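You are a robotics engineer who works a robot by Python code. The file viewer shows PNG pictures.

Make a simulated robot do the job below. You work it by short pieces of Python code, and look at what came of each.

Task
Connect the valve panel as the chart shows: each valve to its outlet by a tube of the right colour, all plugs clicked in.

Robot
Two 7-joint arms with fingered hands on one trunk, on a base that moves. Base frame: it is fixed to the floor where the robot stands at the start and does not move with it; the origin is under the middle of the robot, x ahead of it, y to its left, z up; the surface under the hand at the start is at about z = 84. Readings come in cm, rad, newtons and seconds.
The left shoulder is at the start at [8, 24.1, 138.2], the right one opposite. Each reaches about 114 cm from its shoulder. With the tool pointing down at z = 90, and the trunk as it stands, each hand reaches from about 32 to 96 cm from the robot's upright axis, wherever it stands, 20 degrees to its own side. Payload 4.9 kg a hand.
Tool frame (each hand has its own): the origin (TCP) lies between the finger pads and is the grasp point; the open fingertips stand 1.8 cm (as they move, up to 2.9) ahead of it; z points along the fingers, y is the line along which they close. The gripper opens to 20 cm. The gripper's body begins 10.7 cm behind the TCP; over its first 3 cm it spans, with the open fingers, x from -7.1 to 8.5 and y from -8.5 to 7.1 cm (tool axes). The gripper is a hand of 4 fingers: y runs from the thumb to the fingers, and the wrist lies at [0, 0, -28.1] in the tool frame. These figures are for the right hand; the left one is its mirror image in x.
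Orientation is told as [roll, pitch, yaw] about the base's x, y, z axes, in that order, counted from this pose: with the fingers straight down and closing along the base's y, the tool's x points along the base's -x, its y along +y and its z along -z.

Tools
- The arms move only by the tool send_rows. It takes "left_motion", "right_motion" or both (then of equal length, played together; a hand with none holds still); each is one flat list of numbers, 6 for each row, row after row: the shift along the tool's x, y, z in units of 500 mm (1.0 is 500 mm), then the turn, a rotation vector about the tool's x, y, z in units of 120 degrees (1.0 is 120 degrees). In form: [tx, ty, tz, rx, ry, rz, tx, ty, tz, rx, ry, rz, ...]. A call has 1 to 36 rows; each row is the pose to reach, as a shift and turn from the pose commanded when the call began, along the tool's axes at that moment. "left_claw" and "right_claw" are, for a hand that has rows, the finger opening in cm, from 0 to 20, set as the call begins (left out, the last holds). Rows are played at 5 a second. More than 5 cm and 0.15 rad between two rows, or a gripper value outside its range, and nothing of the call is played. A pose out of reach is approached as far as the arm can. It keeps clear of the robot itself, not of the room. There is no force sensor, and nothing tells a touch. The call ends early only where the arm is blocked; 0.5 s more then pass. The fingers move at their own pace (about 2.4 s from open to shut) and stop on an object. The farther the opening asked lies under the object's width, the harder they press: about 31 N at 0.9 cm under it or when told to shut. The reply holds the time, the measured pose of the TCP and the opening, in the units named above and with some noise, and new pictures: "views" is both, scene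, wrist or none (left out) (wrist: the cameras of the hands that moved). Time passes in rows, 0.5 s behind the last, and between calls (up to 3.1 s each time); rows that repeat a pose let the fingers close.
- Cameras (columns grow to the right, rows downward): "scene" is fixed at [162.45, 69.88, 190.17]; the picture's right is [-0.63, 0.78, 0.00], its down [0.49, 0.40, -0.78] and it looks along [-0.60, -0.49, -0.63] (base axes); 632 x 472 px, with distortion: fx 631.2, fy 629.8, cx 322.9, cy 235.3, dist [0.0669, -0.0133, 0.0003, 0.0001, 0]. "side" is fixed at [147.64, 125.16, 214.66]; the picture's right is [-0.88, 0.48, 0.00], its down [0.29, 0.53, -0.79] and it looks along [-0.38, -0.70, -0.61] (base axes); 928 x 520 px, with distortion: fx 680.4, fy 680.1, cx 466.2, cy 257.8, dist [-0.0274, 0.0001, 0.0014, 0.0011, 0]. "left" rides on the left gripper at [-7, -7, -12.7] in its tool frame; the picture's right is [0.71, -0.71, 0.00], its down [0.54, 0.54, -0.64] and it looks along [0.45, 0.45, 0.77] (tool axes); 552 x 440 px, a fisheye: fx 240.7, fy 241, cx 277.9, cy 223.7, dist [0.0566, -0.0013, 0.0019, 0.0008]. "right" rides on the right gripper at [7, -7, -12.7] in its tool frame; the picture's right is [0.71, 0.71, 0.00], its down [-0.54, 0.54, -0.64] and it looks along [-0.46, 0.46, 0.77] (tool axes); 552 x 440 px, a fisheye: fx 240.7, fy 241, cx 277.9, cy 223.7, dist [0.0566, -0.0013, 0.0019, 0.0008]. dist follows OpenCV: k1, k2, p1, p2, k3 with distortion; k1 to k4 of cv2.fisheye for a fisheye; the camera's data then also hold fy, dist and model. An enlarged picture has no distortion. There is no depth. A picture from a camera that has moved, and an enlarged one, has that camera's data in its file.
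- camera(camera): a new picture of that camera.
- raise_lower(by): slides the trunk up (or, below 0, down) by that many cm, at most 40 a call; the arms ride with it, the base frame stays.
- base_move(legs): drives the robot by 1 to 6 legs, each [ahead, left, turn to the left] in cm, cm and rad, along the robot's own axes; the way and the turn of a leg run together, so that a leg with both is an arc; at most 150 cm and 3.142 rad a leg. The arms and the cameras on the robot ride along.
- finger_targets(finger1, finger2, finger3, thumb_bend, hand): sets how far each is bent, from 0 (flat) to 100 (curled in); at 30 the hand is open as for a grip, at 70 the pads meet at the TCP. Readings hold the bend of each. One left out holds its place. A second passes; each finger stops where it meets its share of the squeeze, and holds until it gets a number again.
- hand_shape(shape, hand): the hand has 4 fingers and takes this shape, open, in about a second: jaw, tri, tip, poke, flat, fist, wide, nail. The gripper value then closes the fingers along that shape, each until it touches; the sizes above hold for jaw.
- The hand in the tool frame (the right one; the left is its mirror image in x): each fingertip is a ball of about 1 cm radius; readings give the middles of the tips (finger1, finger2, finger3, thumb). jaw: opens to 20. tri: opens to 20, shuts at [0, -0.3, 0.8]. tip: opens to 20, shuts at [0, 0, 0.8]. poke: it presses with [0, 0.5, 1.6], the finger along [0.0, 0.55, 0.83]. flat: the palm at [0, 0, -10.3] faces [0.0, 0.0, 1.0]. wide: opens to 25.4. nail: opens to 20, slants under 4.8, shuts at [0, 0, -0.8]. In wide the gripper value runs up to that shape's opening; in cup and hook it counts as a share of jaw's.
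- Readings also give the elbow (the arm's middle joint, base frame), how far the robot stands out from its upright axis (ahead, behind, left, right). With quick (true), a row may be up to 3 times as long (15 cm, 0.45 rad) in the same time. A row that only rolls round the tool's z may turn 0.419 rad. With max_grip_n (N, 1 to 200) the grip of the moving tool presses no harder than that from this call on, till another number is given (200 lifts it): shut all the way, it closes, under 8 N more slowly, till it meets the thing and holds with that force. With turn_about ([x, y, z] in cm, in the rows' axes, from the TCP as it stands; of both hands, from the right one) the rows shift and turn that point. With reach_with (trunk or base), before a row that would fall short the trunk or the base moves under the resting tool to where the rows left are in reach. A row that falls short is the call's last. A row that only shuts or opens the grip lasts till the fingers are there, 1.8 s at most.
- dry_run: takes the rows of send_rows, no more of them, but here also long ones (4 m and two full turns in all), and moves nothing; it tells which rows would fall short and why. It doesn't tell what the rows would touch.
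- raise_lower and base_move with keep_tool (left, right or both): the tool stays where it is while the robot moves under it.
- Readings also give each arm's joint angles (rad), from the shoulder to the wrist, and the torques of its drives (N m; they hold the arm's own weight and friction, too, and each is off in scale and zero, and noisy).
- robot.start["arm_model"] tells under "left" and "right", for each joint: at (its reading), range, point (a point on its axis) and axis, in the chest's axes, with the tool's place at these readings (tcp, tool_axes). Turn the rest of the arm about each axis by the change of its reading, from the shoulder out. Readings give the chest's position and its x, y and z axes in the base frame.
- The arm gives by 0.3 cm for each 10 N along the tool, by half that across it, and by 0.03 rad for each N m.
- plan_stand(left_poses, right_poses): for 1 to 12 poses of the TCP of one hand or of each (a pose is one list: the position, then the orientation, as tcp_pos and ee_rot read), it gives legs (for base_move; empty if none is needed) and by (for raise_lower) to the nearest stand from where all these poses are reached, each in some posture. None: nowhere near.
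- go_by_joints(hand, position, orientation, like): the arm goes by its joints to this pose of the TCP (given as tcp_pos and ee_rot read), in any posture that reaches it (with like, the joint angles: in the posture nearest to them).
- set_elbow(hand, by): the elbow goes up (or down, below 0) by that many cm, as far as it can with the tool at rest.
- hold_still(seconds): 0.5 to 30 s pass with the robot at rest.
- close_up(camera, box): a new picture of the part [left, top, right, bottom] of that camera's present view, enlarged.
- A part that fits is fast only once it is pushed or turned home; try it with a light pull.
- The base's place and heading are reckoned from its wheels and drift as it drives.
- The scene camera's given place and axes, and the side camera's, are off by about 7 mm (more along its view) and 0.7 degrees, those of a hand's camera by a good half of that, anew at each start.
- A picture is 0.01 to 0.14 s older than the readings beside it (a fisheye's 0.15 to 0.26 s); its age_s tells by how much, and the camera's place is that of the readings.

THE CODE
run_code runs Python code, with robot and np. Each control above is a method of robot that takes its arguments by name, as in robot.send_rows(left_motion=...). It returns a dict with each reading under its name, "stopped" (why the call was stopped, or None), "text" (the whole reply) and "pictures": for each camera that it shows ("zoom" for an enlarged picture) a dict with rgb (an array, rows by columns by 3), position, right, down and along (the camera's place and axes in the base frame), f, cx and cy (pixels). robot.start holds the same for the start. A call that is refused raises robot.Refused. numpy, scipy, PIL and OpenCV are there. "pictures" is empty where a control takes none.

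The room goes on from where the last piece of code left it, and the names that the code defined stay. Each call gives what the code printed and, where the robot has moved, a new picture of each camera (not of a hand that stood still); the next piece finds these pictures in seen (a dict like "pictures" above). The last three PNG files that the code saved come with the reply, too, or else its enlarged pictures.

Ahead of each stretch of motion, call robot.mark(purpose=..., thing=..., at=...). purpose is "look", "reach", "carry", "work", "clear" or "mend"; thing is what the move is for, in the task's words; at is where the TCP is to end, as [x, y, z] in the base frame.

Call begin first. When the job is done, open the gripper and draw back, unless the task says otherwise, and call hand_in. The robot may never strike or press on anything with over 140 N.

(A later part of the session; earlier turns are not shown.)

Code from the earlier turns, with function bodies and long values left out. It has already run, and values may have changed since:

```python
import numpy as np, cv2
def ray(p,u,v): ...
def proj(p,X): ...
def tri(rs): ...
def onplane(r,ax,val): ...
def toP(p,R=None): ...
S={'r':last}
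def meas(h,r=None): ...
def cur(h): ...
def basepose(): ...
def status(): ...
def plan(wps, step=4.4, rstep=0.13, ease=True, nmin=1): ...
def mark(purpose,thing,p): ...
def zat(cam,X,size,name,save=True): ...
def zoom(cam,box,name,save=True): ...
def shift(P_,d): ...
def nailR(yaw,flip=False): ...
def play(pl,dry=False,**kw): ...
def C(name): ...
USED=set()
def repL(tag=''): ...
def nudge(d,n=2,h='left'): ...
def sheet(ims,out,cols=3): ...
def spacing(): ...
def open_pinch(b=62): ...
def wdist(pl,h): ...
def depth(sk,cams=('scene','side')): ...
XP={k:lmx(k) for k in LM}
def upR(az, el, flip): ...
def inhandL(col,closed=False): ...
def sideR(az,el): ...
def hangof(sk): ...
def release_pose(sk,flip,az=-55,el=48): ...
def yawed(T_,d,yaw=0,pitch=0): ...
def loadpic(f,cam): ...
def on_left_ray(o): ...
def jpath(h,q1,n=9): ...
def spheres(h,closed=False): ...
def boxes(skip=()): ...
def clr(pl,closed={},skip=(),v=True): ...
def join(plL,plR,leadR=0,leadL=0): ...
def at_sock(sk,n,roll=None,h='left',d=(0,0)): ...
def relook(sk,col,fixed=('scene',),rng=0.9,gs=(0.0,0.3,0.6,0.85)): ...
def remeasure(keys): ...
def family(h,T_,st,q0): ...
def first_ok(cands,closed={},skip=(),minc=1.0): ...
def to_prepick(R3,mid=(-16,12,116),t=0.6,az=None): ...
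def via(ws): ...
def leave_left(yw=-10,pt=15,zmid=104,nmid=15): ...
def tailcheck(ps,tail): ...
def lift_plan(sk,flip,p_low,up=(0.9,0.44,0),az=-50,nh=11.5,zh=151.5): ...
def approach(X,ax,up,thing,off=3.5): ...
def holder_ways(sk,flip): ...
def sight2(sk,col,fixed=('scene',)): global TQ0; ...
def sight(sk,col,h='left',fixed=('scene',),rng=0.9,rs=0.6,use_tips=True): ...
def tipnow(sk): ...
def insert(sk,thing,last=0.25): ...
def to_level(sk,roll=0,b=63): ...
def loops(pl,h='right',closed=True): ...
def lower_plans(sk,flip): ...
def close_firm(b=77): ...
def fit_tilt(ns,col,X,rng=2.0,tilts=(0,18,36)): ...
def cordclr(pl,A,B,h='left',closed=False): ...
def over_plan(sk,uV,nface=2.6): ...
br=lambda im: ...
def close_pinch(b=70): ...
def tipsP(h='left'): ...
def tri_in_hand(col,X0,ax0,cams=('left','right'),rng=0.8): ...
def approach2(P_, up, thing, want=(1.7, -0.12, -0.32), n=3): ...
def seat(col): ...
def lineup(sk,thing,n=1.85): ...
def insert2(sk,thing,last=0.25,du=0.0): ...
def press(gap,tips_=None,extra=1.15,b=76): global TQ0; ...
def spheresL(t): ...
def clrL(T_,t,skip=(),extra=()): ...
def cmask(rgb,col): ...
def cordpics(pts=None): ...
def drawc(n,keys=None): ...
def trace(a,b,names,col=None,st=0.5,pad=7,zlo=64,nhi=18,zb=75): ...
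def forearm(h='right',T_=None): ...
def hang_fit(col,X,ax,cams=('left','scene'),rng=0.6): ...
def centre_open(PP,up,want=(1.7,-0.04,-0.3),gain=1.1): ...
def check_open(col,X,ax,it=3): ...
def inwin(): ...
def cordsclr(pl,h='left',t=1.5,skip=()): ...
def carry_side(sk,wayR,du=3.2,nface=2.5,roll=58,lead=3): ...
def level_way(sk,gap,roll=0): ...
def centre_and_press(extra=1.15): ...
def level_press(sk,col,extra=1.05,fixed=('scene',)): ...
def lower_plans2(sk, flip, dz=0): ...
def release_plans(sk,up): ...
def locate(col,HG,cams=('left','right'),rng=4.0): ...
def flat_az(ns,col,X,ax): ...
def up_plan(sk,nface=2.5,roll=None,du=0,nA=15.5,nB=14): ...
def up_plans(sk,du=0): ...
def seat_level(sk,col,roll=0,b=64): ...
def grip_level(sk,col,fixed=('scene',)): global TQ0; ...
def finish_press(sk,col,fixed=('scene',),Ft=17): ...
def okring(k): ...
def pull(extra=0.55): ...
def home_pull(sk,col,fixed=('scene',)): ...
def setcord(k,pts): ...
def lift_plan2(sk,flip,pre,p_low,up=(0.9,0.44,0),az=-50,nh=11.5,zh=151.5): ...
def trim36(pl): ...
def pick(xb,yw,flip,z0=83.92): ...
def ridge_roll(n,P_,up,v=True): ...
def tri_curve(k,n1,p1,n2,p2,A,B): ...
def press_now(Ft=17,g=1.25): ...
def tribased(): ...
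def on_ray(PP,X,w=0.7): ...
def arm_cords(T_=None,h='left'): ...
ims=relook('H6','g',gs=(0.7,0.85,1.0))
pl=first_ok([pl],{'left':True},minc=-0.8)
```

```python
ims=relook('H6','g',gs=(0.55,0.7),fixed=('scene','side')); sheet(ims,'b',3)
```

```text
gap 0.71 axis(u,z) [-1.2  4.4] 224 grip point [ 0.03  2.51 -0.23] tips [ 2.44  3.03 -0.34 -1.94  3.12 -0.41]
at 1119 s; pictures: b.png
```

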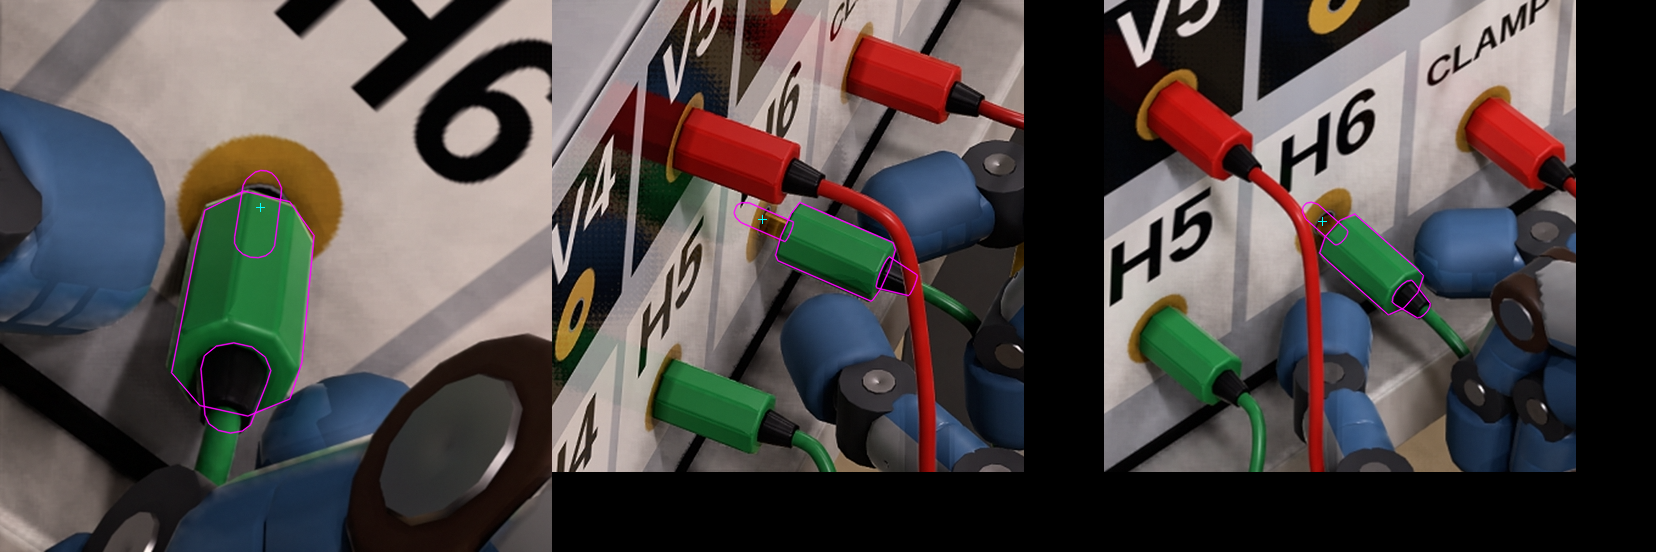

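```python
grip_level('H6','g',fixed=('scene','side'))
```

```text
gap 0.72 axis(u,z) [-1.4  4.1] 228 grip point [ 0.03  2.51 -0.22] tips [ 2.44  3.04 -0.34 -1.94  3.13 -0.41]
bend [69.0, 100.0, 68.0, 94.0] spacing 3.04
start err [ 0.19  0.46 -0.15] F on plug [ -0. -10.   1.] tips [-1.39  0.2   0.44  1.45 -0.19  0.59]
e0 [ 0.14  0.08 -0.14]
at 1131 s; pictures: scene, left, side, b.png
```

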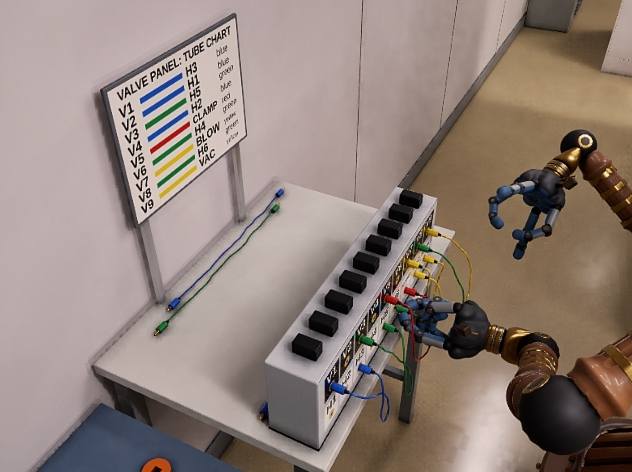

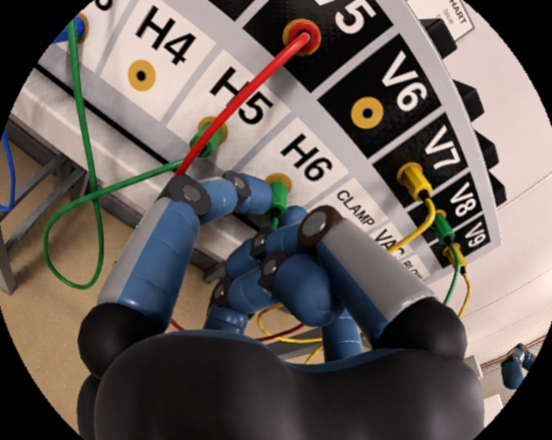

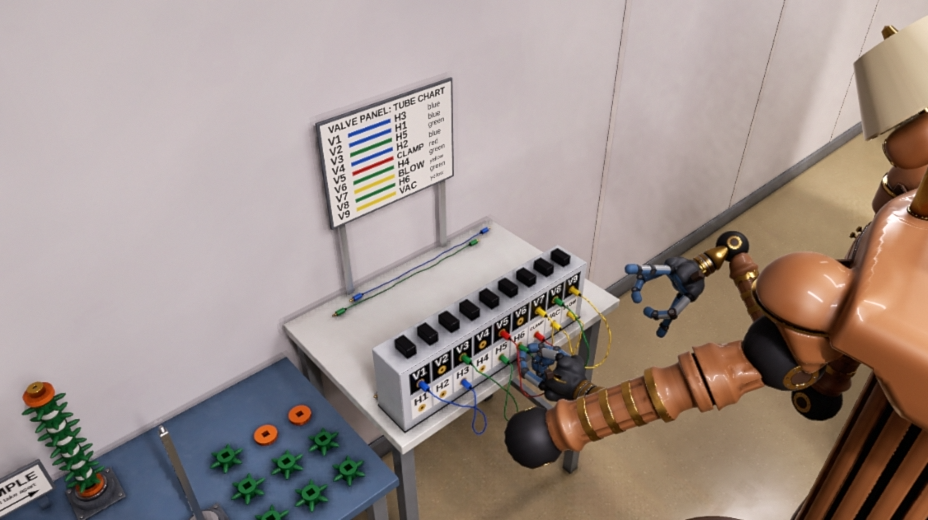

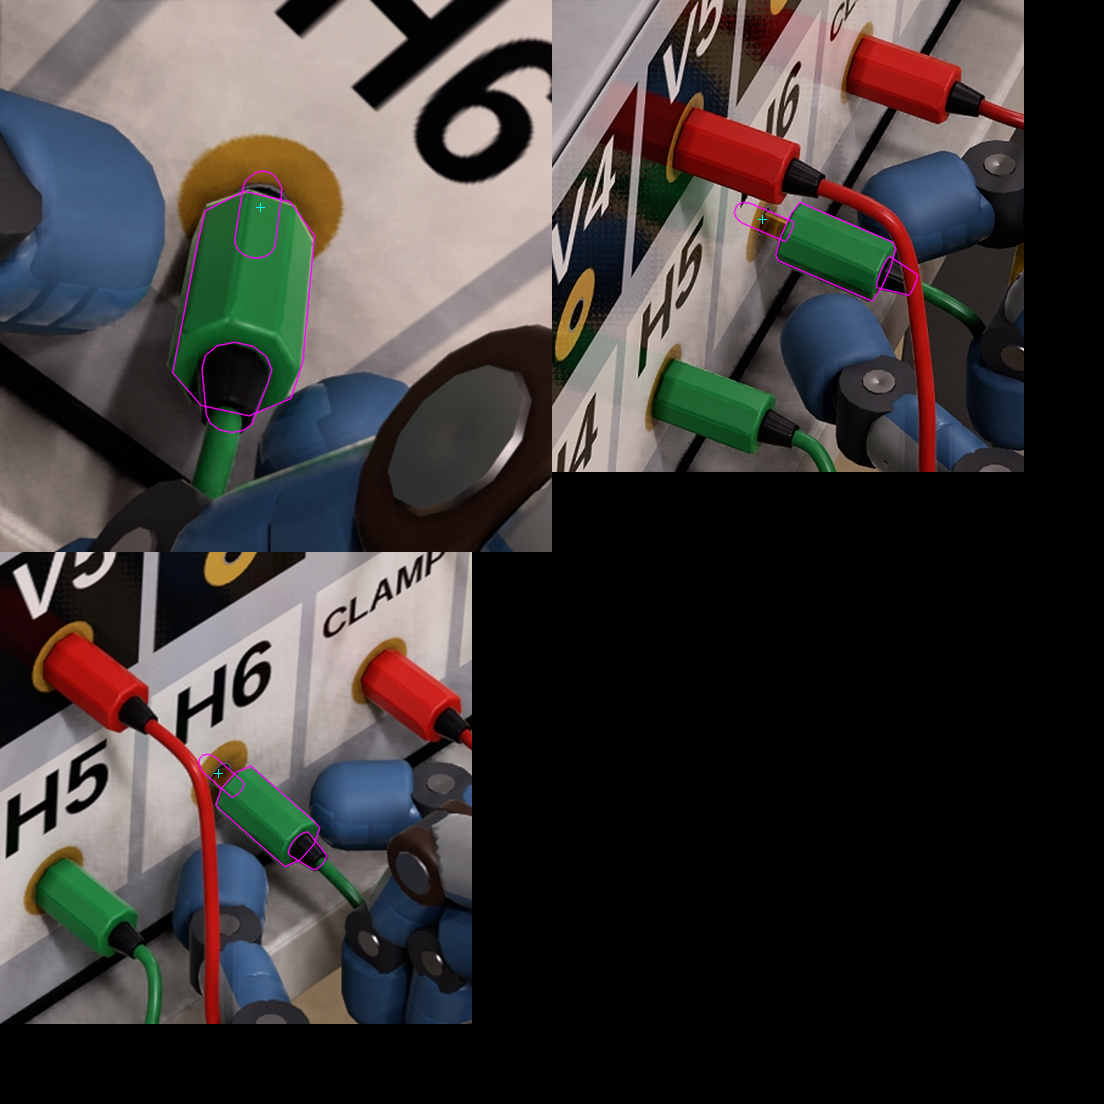

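```python
ims=relook('H6','g',gs=(0.35,0.6),fixed=('scene','side')); sheet(ims,'b',3); repL(); print(spacing())
```

```text
gap 0.53 axis(u,z) [2.  3.5] 161 grip point [-0.08  2.33 -0.13] tips [ 1.43  3.08 -0.22 -1.42  2.93  0.14]
 err [ 0.19  0.46 -0.15] F on plug [ -0. -10.   1.] tips [-1.39  0.2   0.44  1.45 -0.19  0.59]
2.8705748553207946
at 1131 s; pictures: b.png
```

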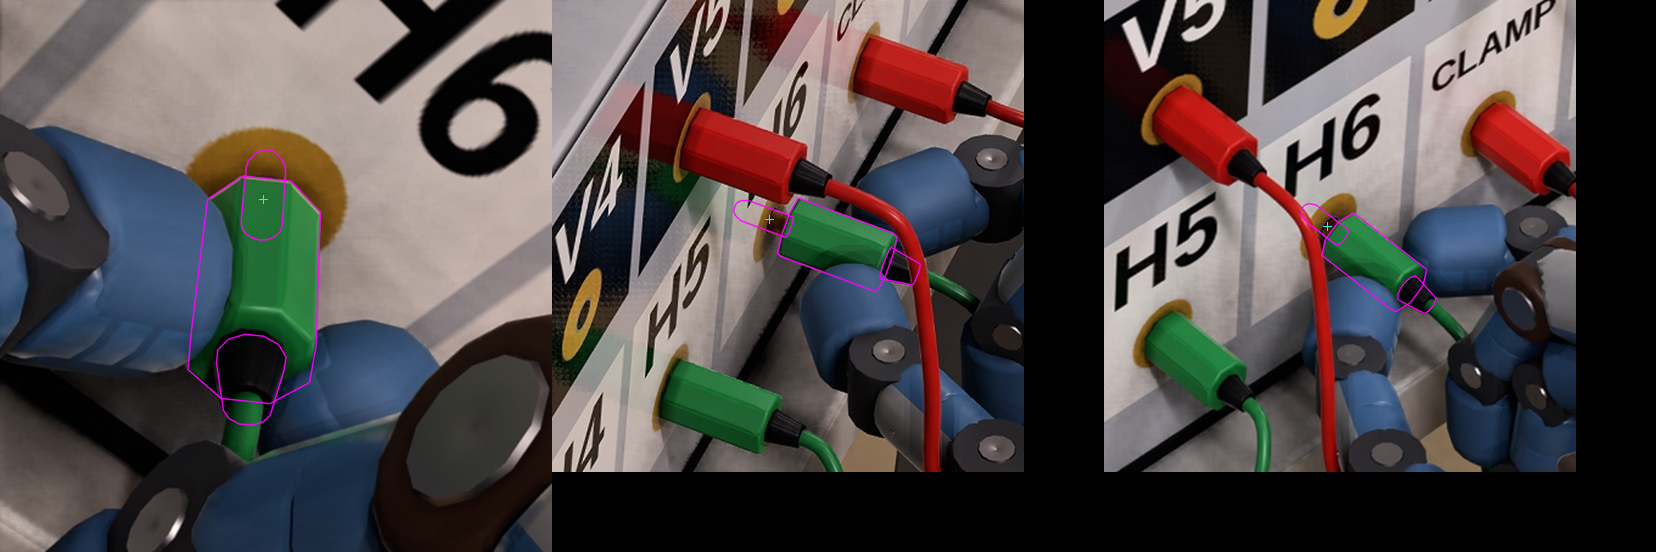

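```python
press_now()
```

```text
push [ 0.09 -0.94  0.17] from F 10
push err [ 0.16  0.61 -0.16] F on plug [  0. -15.   2.] tips [-1.38  0.29  0.48  1.45 -0.19  0.59]
spacing 2.87
at 1133 s; pictures: scene, left, side
```

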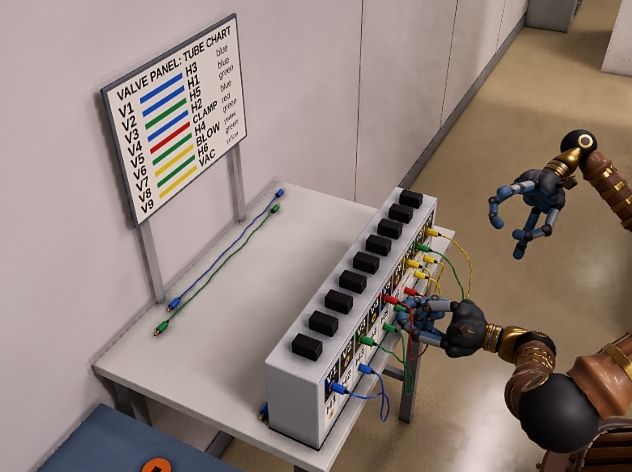

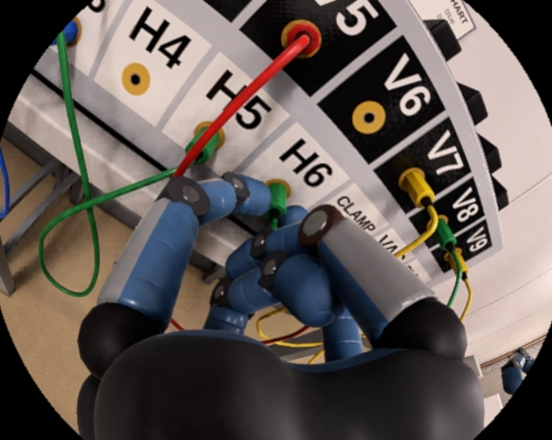

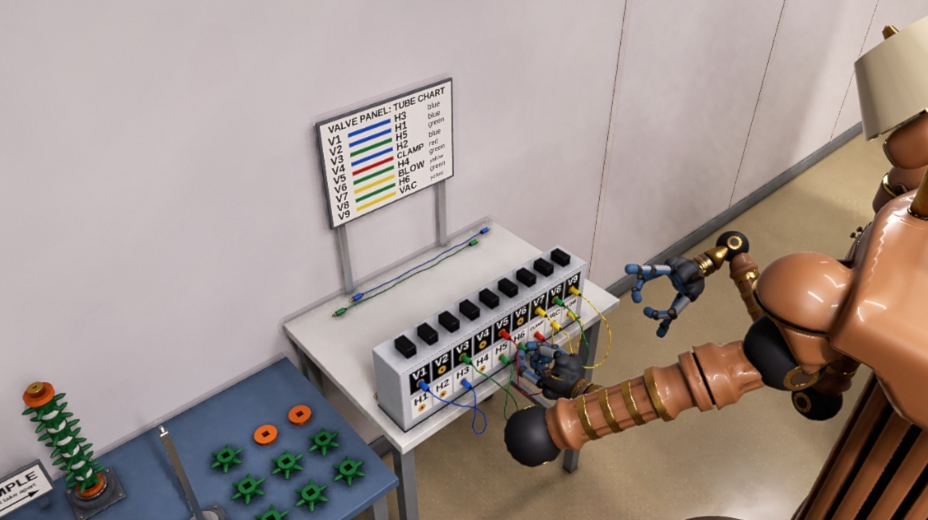

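```python
home_pull('H6','g',fixed=('scene','side'))
```

```text
gap 0.02 axis(u,z) [0.9 1.2] 143 grip point [-0.03  1.82 -0.04] tips [ 1.44  2.39 -0.18 -1.39  2.28  0.28]
 err [ 0.16  0.61 -0.16] F on plug [  0. -15.   2.] tips [-1.38  0.29  0.48  1.45 -0.19  0.59]
pull 1.19 err [ 0.27 -0.24 -0.16] F on plug [1. 3. 1.] tips [-1.38  0.29  0.48  1.63 -0.09  0.63]
spacing 3.04
at 1135 s; pictures: scene, left, side, b.png
```

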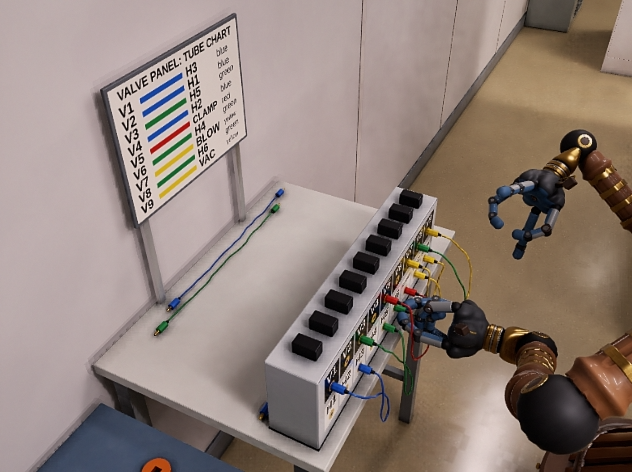

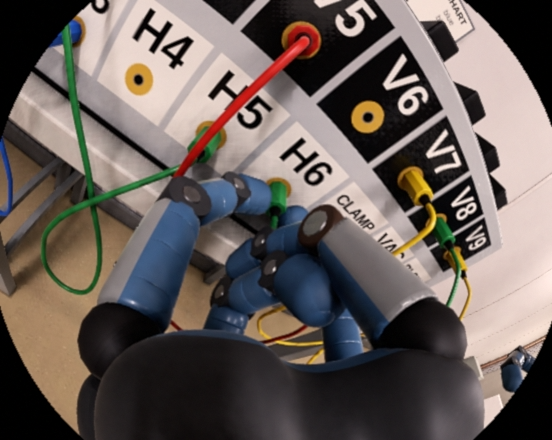

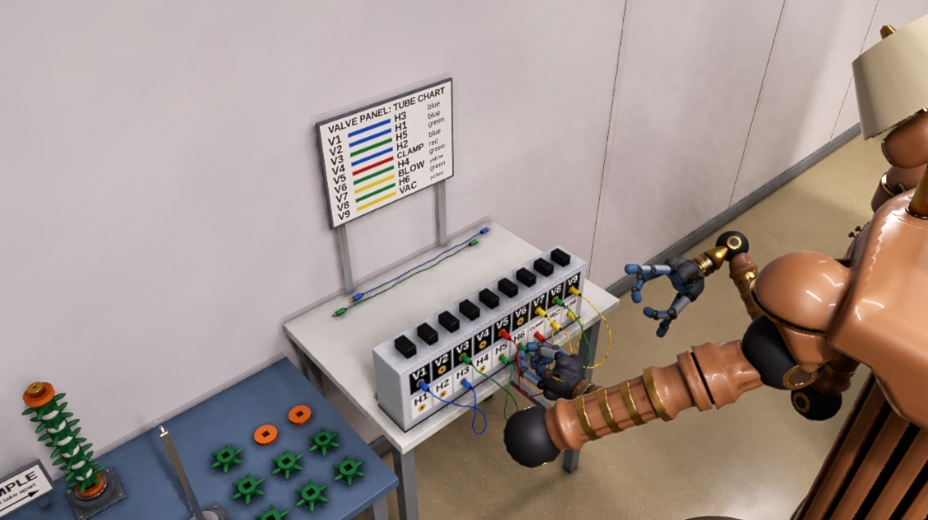

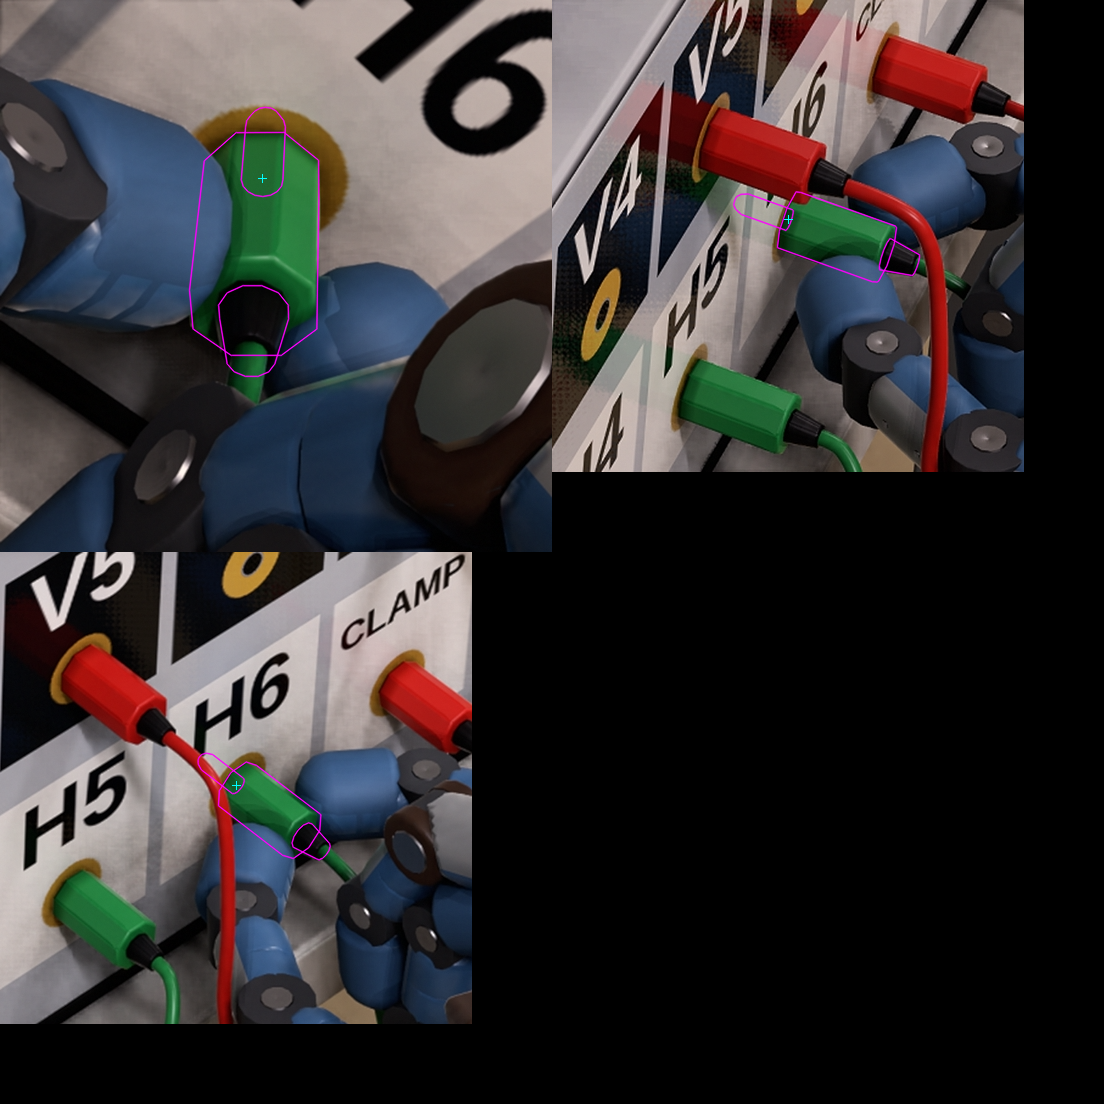

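```python
ims=depth('H6'); USED.add('H6')
a=zat('scene',[-6,10,86],120,'a',0); b=zat('side',[-6,10,86],160,'b',0); d=zat('right',[-6,10,86],190,'d',0)
sheet([a['rgb'],b['rgb'],d['rgb'],cv2.resize(ims[0],None,fx=2,fy=2)],'a',2)
w1=zoom('side',[600,180,800,300],'w1',False); w2=zoom('scene',[400,20,560,180],'w2',False); w3=zoom('side',[270,260,370,370],'w3',False); w4=zoom('scene',[70,280,190,420],'w4',False)
sheet([w1['rgb'],w2['rgb'],w3['rgb'],w4['rgb']],'b',2)
```

```text
H6 ['scene gap 0.02 ax [0.4 0.4] n46', 'side gap -0.07 ax [-1.   0.5] n30']
at 1135 s; pictures: a.png, b.png
```

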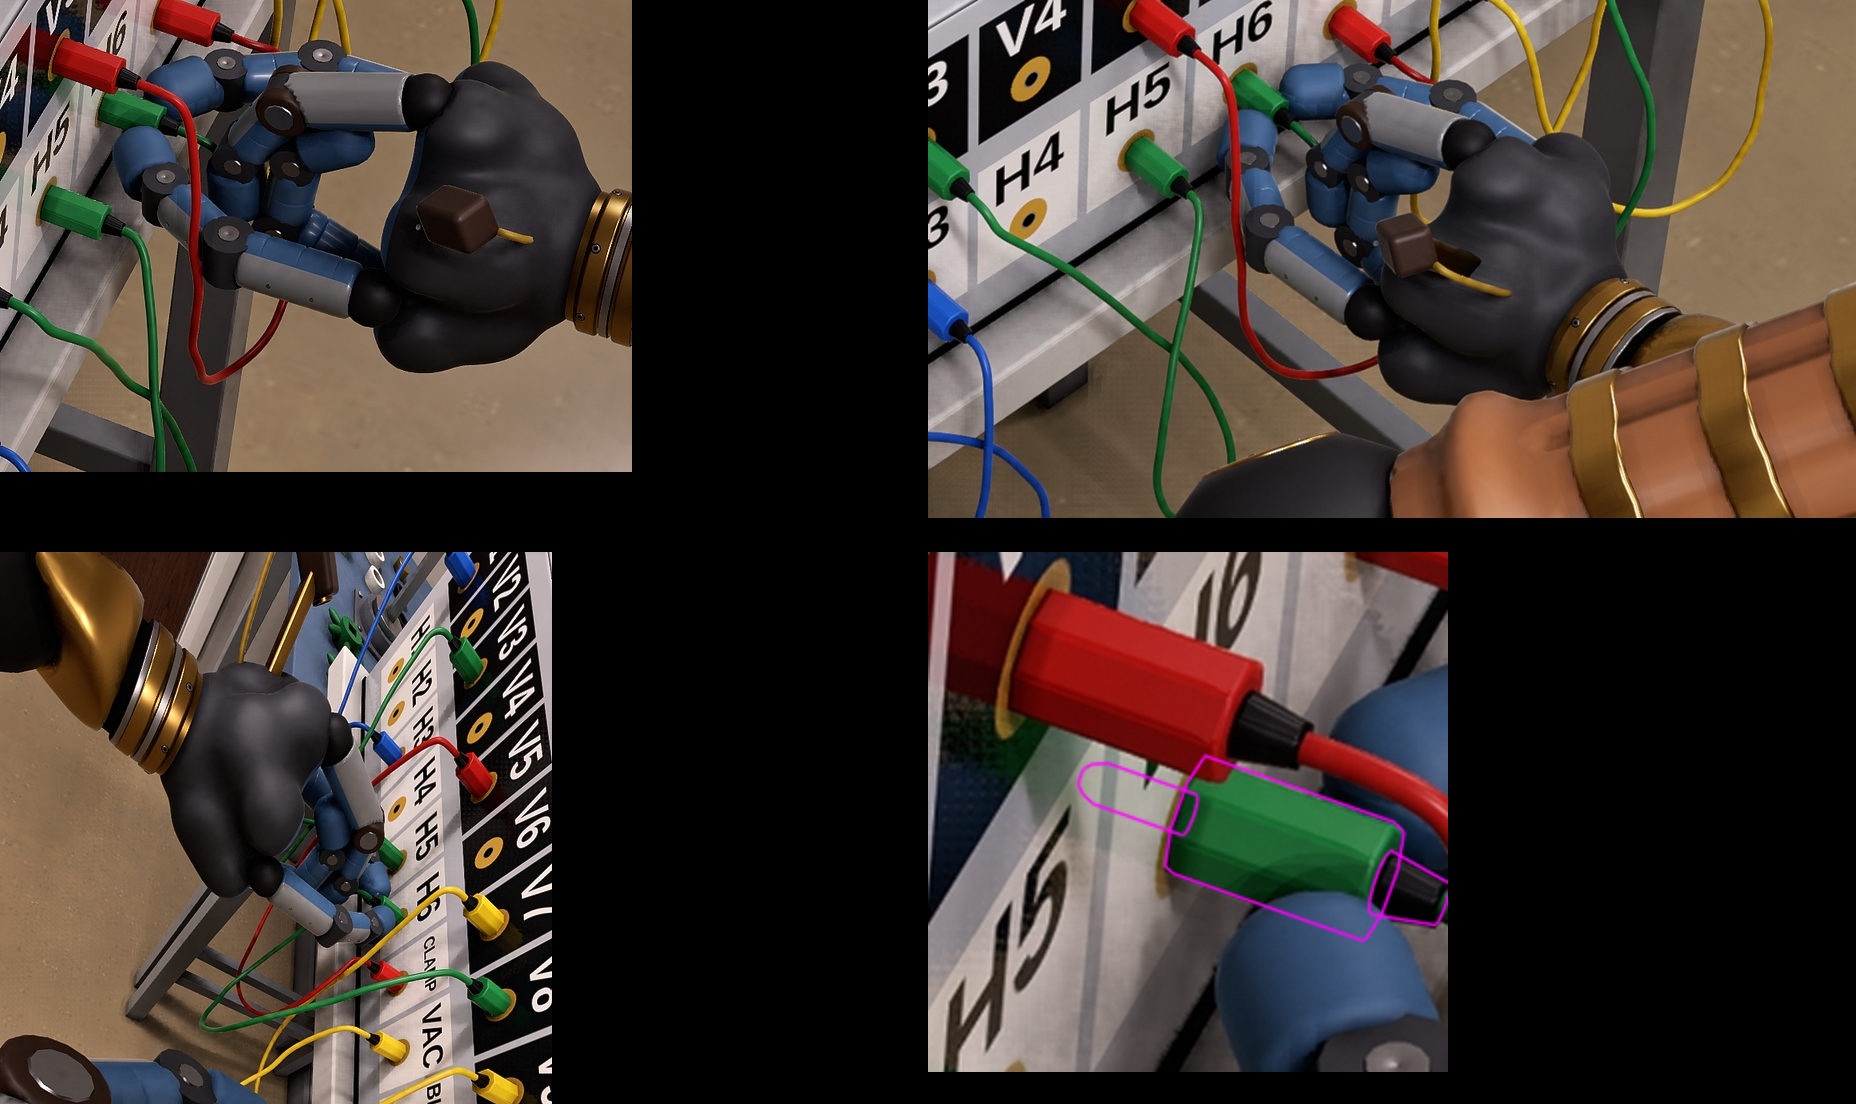

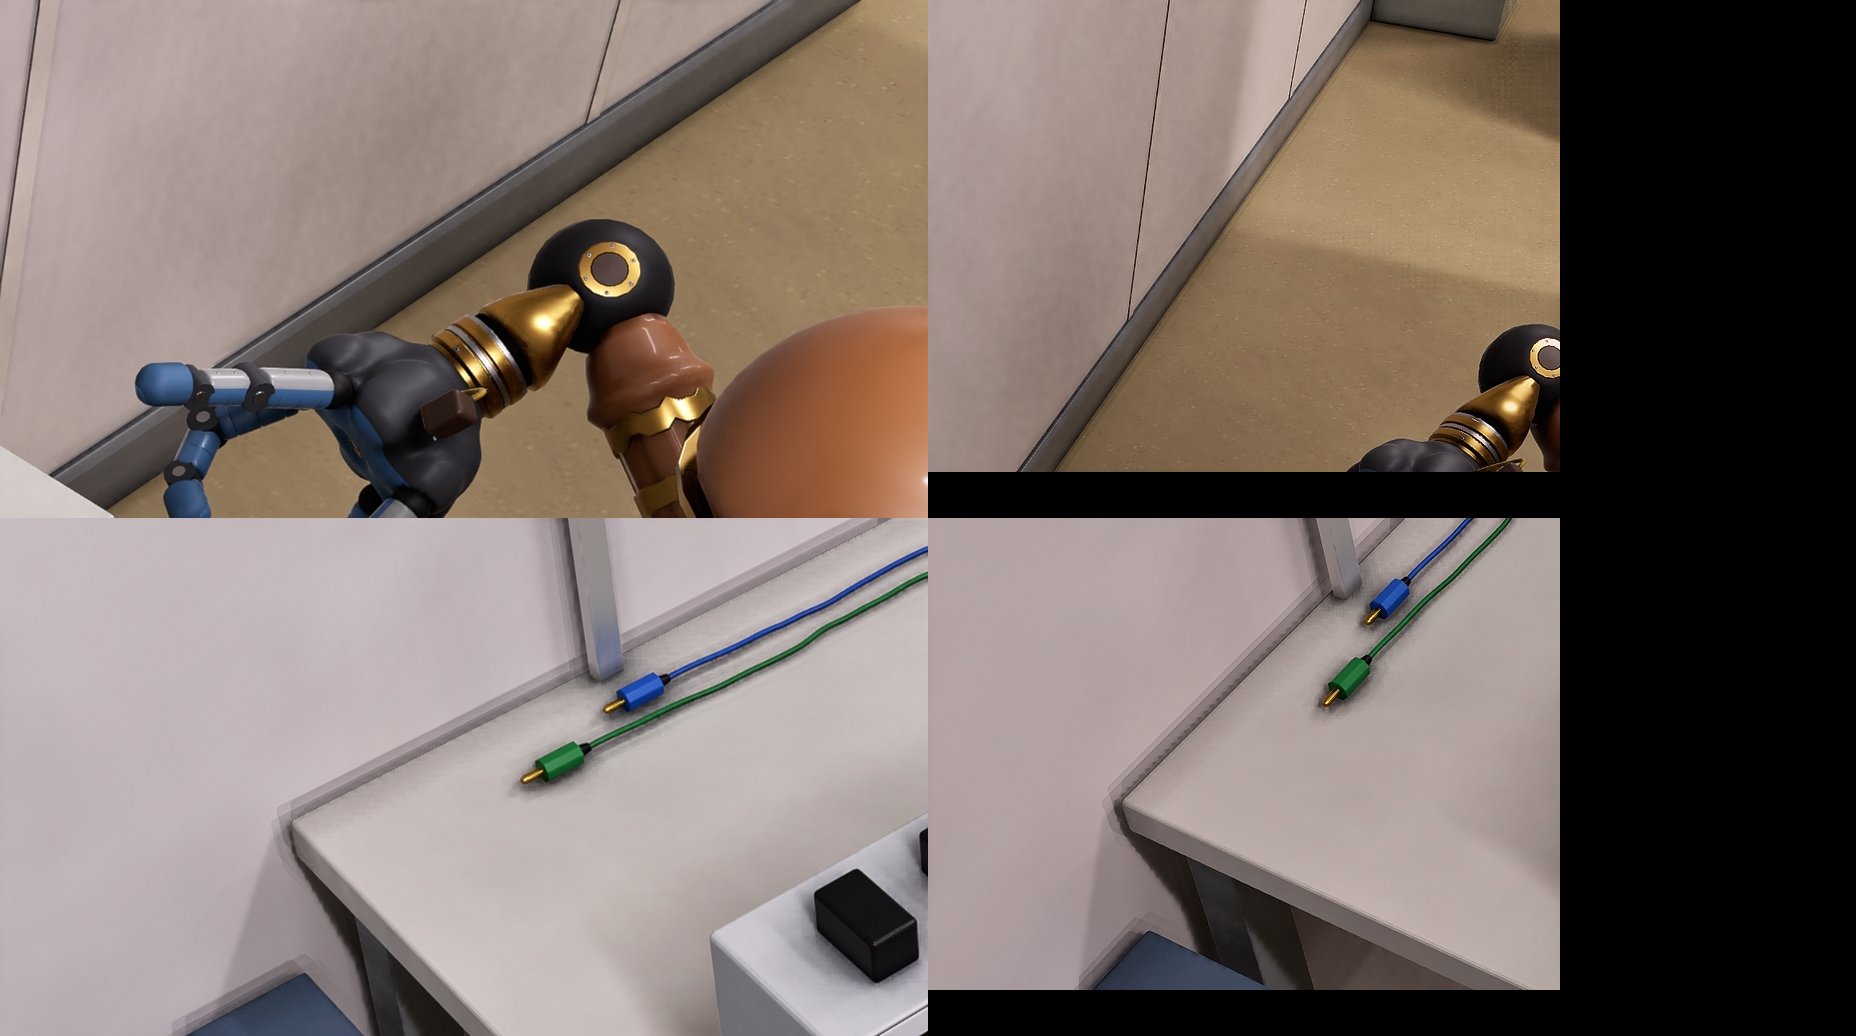

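```python
for q in ((860,0),(560,203),(113,510)): print(onplane(ray(C('w1'),*q),2,0))
for q in ((129,470),(300,225),(444,22)): print(onplane(ray(C('w2'),*q),2,0))
print(tri([ray(C('w1'),590,123),ray(C('w2'),201,318)]))
print(onplane(ray(C('w3'),291,822-518),2,83.85),onplane(ray(C('w4'),1124-928,803-518),2,83.85),tri([ray(C('w3'),299,973-518),ray(C('w4'),1149-928,931-518)]))
print(S['r']['right_fingertips'],S['r']['right_opening'])
print(robot.start['arm_model']['right'])
```

```text
[-301.51  -55.57    0.  ]
[-223.94  -54.93    0.  ]
[-132.2   -53.67    0.  ]
[-186.5   -54.37    0.  ]
[-296.58  -55.32    0.  ]
[-433.69  -55.94    0.  ]
(array([-229.56,  -56.52,    9.31]), [0.15629795468091331, 0.1562979546809375])
[ 34.25 -52.85  83.85] [ 34.28 -52.77  83.85] (array([ 36.01, -52.27,  72.78]), [0.055036820215028176, 0.055036820215016095])
[[14.65, -0.07, -1.3], [-0.03, 2.46, -0.82], [-14.62, 0.02, -1.32], [-0.04, -2.38, -0.79]] 2.9
{'at': [-0.82903, 1.39644, 1.1507, 1.78914, -1.4755, -2.01341, -2.47121], 'range': [[-1.8675, 1.8675], [-1.15192, 2.16421], [-2.56563, 2.56563], [0.03491, 2.56563], [-2.86234, 2.86234], [-2.00713, 2.00713], [-3.00197, 3.00197]], 'point': [[7.28, -24.41, 11.03], [7.33, -24.39, 0.0], [16.27, -14.64, -2.26], [40.1, 5.76, -5.87], [50.81, -1.18, -0.5], [66.46, -21.1, 11.6], [66.52, -21.07, 4.6]], 'axis': [[0.0048, 0.0021, -1.0], [0.7373, -0.6756, 0.0021], [0.6661, 0.7265, -0.1687], [0.1981, -0.3904, -0.8991], [0.5576, -0.7095, 0.431], [-0.7836, -0.6212, -0.0088], [0.0087, 0.0032, -1.0]], 'slides': [False, False, False, False, False, False, False], 'tcp': [66.7, -21.01, -16.47], 'tool_axes': [[-1.0, 0.0, -0.0087], [0.0, 1.0, 0.0032], [0.0087, 0.0032, -1.0]]}
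at 1135 s; pictures: none, as the robot has not moved
```

```python
x=XP['g1R']; YW=np.radians(180); B1=np.array([-17,42.5,np.radians(-90)]); dB=np.r_[B1[:2]-basepose()[:2],0]
Tt_=(np.array([-31.5,-39,118.]),nailR(YW,False)); R3=shift(Tt_,-dB); print(R3[0])
pl=first_ok([join(leave_left(),via([((-41,11,114),upR(-8,45,True))]))],skip=('H6',),minc=-0.3)
if pl: print(len(pl['left']),wdist(pl,'right'),wdist(pl,'left')); cordsclr(pl,t=2.45); cordsclr(pl,'right')
print(clrL(toP(*meas('left')),2.45,skip=('H6',)),'|',clrL(toP(*meas('left')),2.75,skip=('H6',)))
```

```text
[-40.05 -10.69 118.  ]
rows 26 every row is in reach
left H5 0.6 (row 0, at [-4.   0.   0.9]); H7 0.9 (row 0, at [4.  0.  0.9]); panel 3.2 (row 0, at [-4.   0.   0.9])
right blocks 10.5 (row 11, at [14.6  0.  -1. ]); V9 13.8 (row 0, at [ 0.   2.3 -0.8]); panel 13.9 (row 0, at [ 0.   4.5 -2.4])
hands 22.1 (row 0)
candidate 0
26 [45. 45. 46. 47. 50. 53. 57. 61. 65. 69. 73. 75. 75. 75. 75. 75. 75. 75. 75. 75. 75. 75. 75. 75. 75. 75.] [54. 49. 45. 43. 42. 41. 41. 41. 42. 43. 44. 45. 46. 47. 47. 48. 48. 48. 48. 47. 46. 45. 44. 44. 44. 44.]
left to cords: ['V7 [(0, 1.6)] at [ 4.45  0.   -1.2 ]', 'V3 [(0, 1.9)] at [-4.45  0.   -1.2 ]', 'V5 [(0, -0.1)] at [-5.15  0.   -2.9 ]']
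right to cords: []
H5 0.1 [-4.4, 0.0, -1.2] | H7 0.8 [4.4, 0.0, -1.2] | panel 1.2 [-2.4, 0.0, 0.9] | H5 -0.2 [-4.8, 0.0, -1.2] | H7 0.5 [4.8, 0.0, -1.2] | panel 1.2 [-2.8, 0.0, 0.9]
at 1135 s; pictures: scene, side
```

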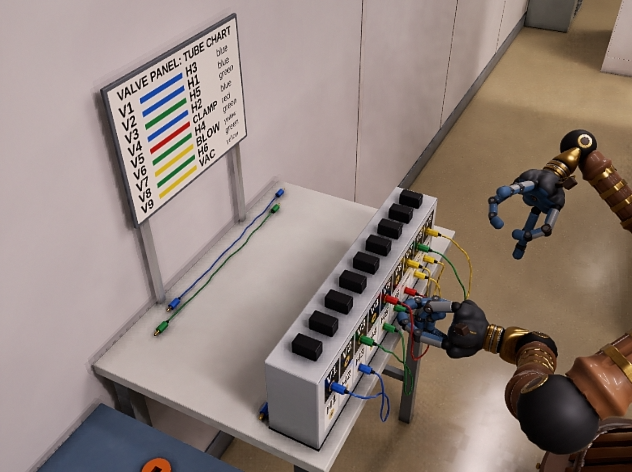

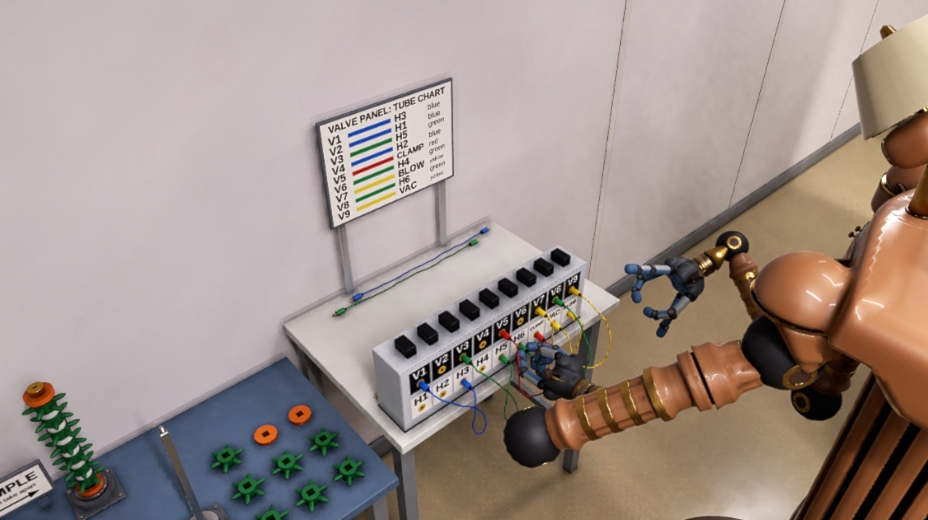

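```python
mark('clear','green tube',pl['left'][-1][0]); open_pinch(64); play(pl,right_claw=12); status(); print(S['r']['right_fingertips'],S['r']['right_opening'])
```

```text
bend [64.0, 100.0, 64.0, 93.0] spacing 5.01
t 1143.1 base [-25.55  70.84] -90.3 chest z 137.16
left tcp [  4.17  11.61 121.04] err [ 0.   -0.06  0.04] [ 0.23 -0.12  0.01] elbow [ 36.26  56.95 161.08] q [ 1.52  2.16 -1.9   2.27 -0.08  0.31  1.74] bend [64.0, 100.0, 64.0, 93.0]
right tcp [-40.03 -10.77 118.11] err [ 0.02 -0.08  0.11] [0.11 0.11 0.01] elbow [-64.93  21.   134.21] q [ 0.44  1.47 -1.2   1.26  1.35 -1.89  0.77] bend [0.0, 46.0, 0.0, 46.0]
[[14.65, -0.07, -1.3], [0.0, 7.06, 0.84], [-14.62, 0.02, -1.32], [-0.01, -6.95, 0.9]] 11.97
at 1143 s; pictures: scene, right, left, side
```

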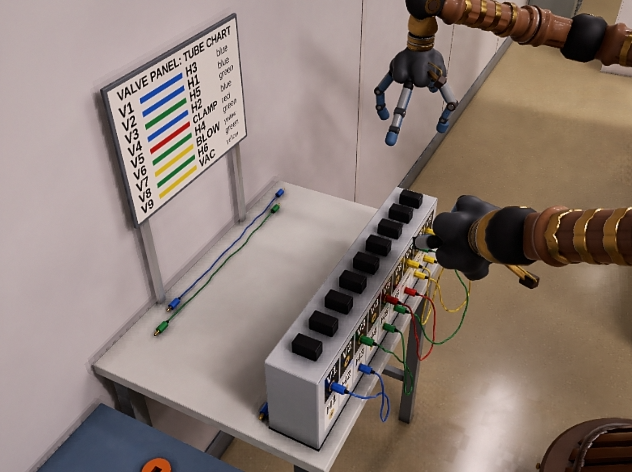

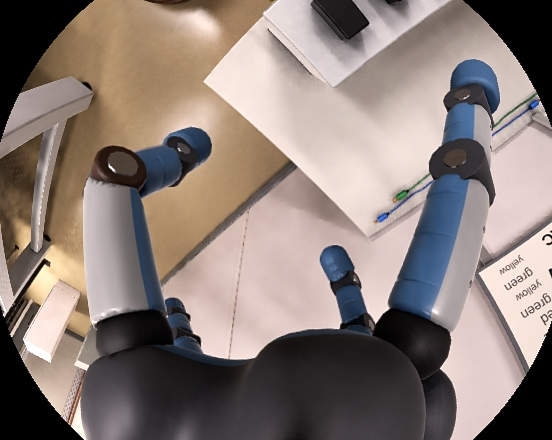

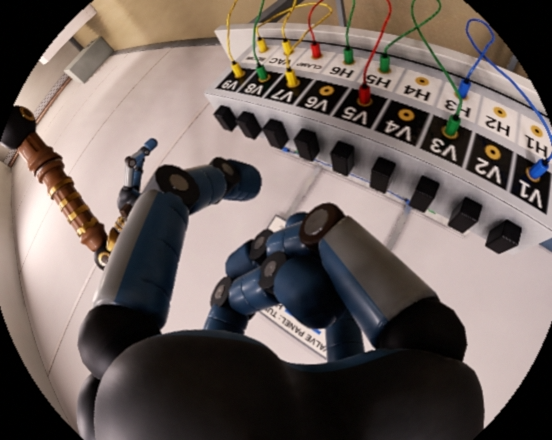

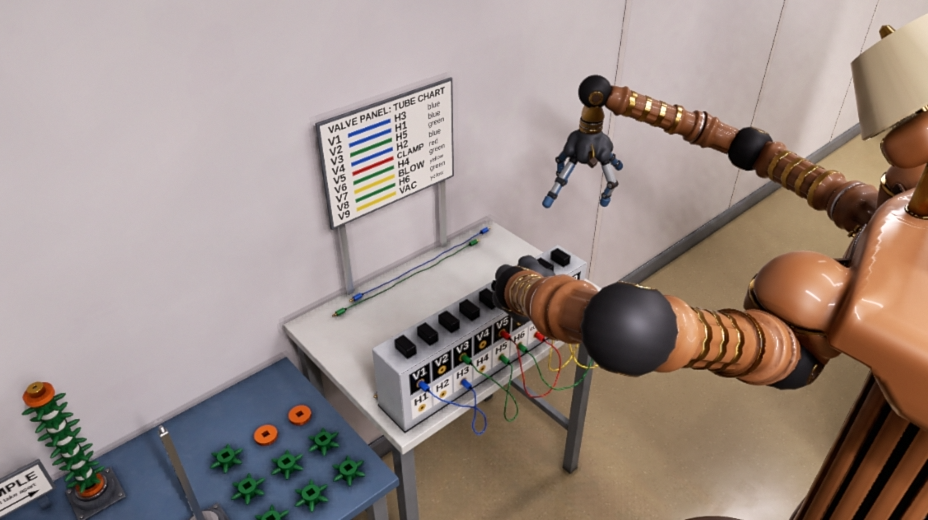

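```python
p,R=toP(*meas('right')); a=zat('scene',p+[0,0,7],140,'a',0); im=a['rgb'].copy()
for y in (-11,-10,-9,-8,-7,7,8,9,10,11):
    q=proj(C('a'),np.array([p+R@[0,y,z] for z in (2,-12)])); cv2.line(im,tuple(q[0].astype(int)),tuple(q[1].astype(int)),(255,0,255) if abs(y)!=9 else (0,255,255),1)
for t in np.array(S['r']['right_fingertips']): q=proj(C('a'),p+R@t)[0]; cv2.circle(im,tuple(q.astype(int)),3,(0,255,0),-1)
for k in ('H5','H6','H7','V5'): depth(k,('scene',))
ns=cordpics(); trace('V8','H6',['cscene','cside','cleft'],nhi=22,zb=79)
sheet([cv2.resize(im,None,fx=1.5,fy=1.5),drawc('cscene'),drawc('cside'),drawc('cleft')],'a',2)
```

```text
H5 ['scene gap 0.05 ax [-0.2  0.6] n65']
H6 ['scene gap 0.03 ax [-0.2  0.8] n62']
H7 ['scene gap 0.04 ax [-0.   0.4] n60']
V5 ['scene gap 0.03 ax [-0.5  0.6] n70']
V8 len 50.8 bad 0.27 
 [[-19.4, 4.0, 97.2], [-19.7, 6.7, 95.7], [-20.3, 9.1, 93.0], [-22.2, 9.8, 89.5], [-21.3, 12.5, 86.5], [-20.0, 13.2, 83.0], [-17.7, 13.2, 80.0], [-15.3, 11.7, 76.5], [-13.9, 9.0, 74.1], [-11.2, 9.2, 77.0], [-8.8, 8.4, 80.0], [-8.2, 6.4, 83.5], [-7.1, 6.1, 86.5], [-6.2, 4.0, 89.0]]
at 1143 s; pictures: a.png
```

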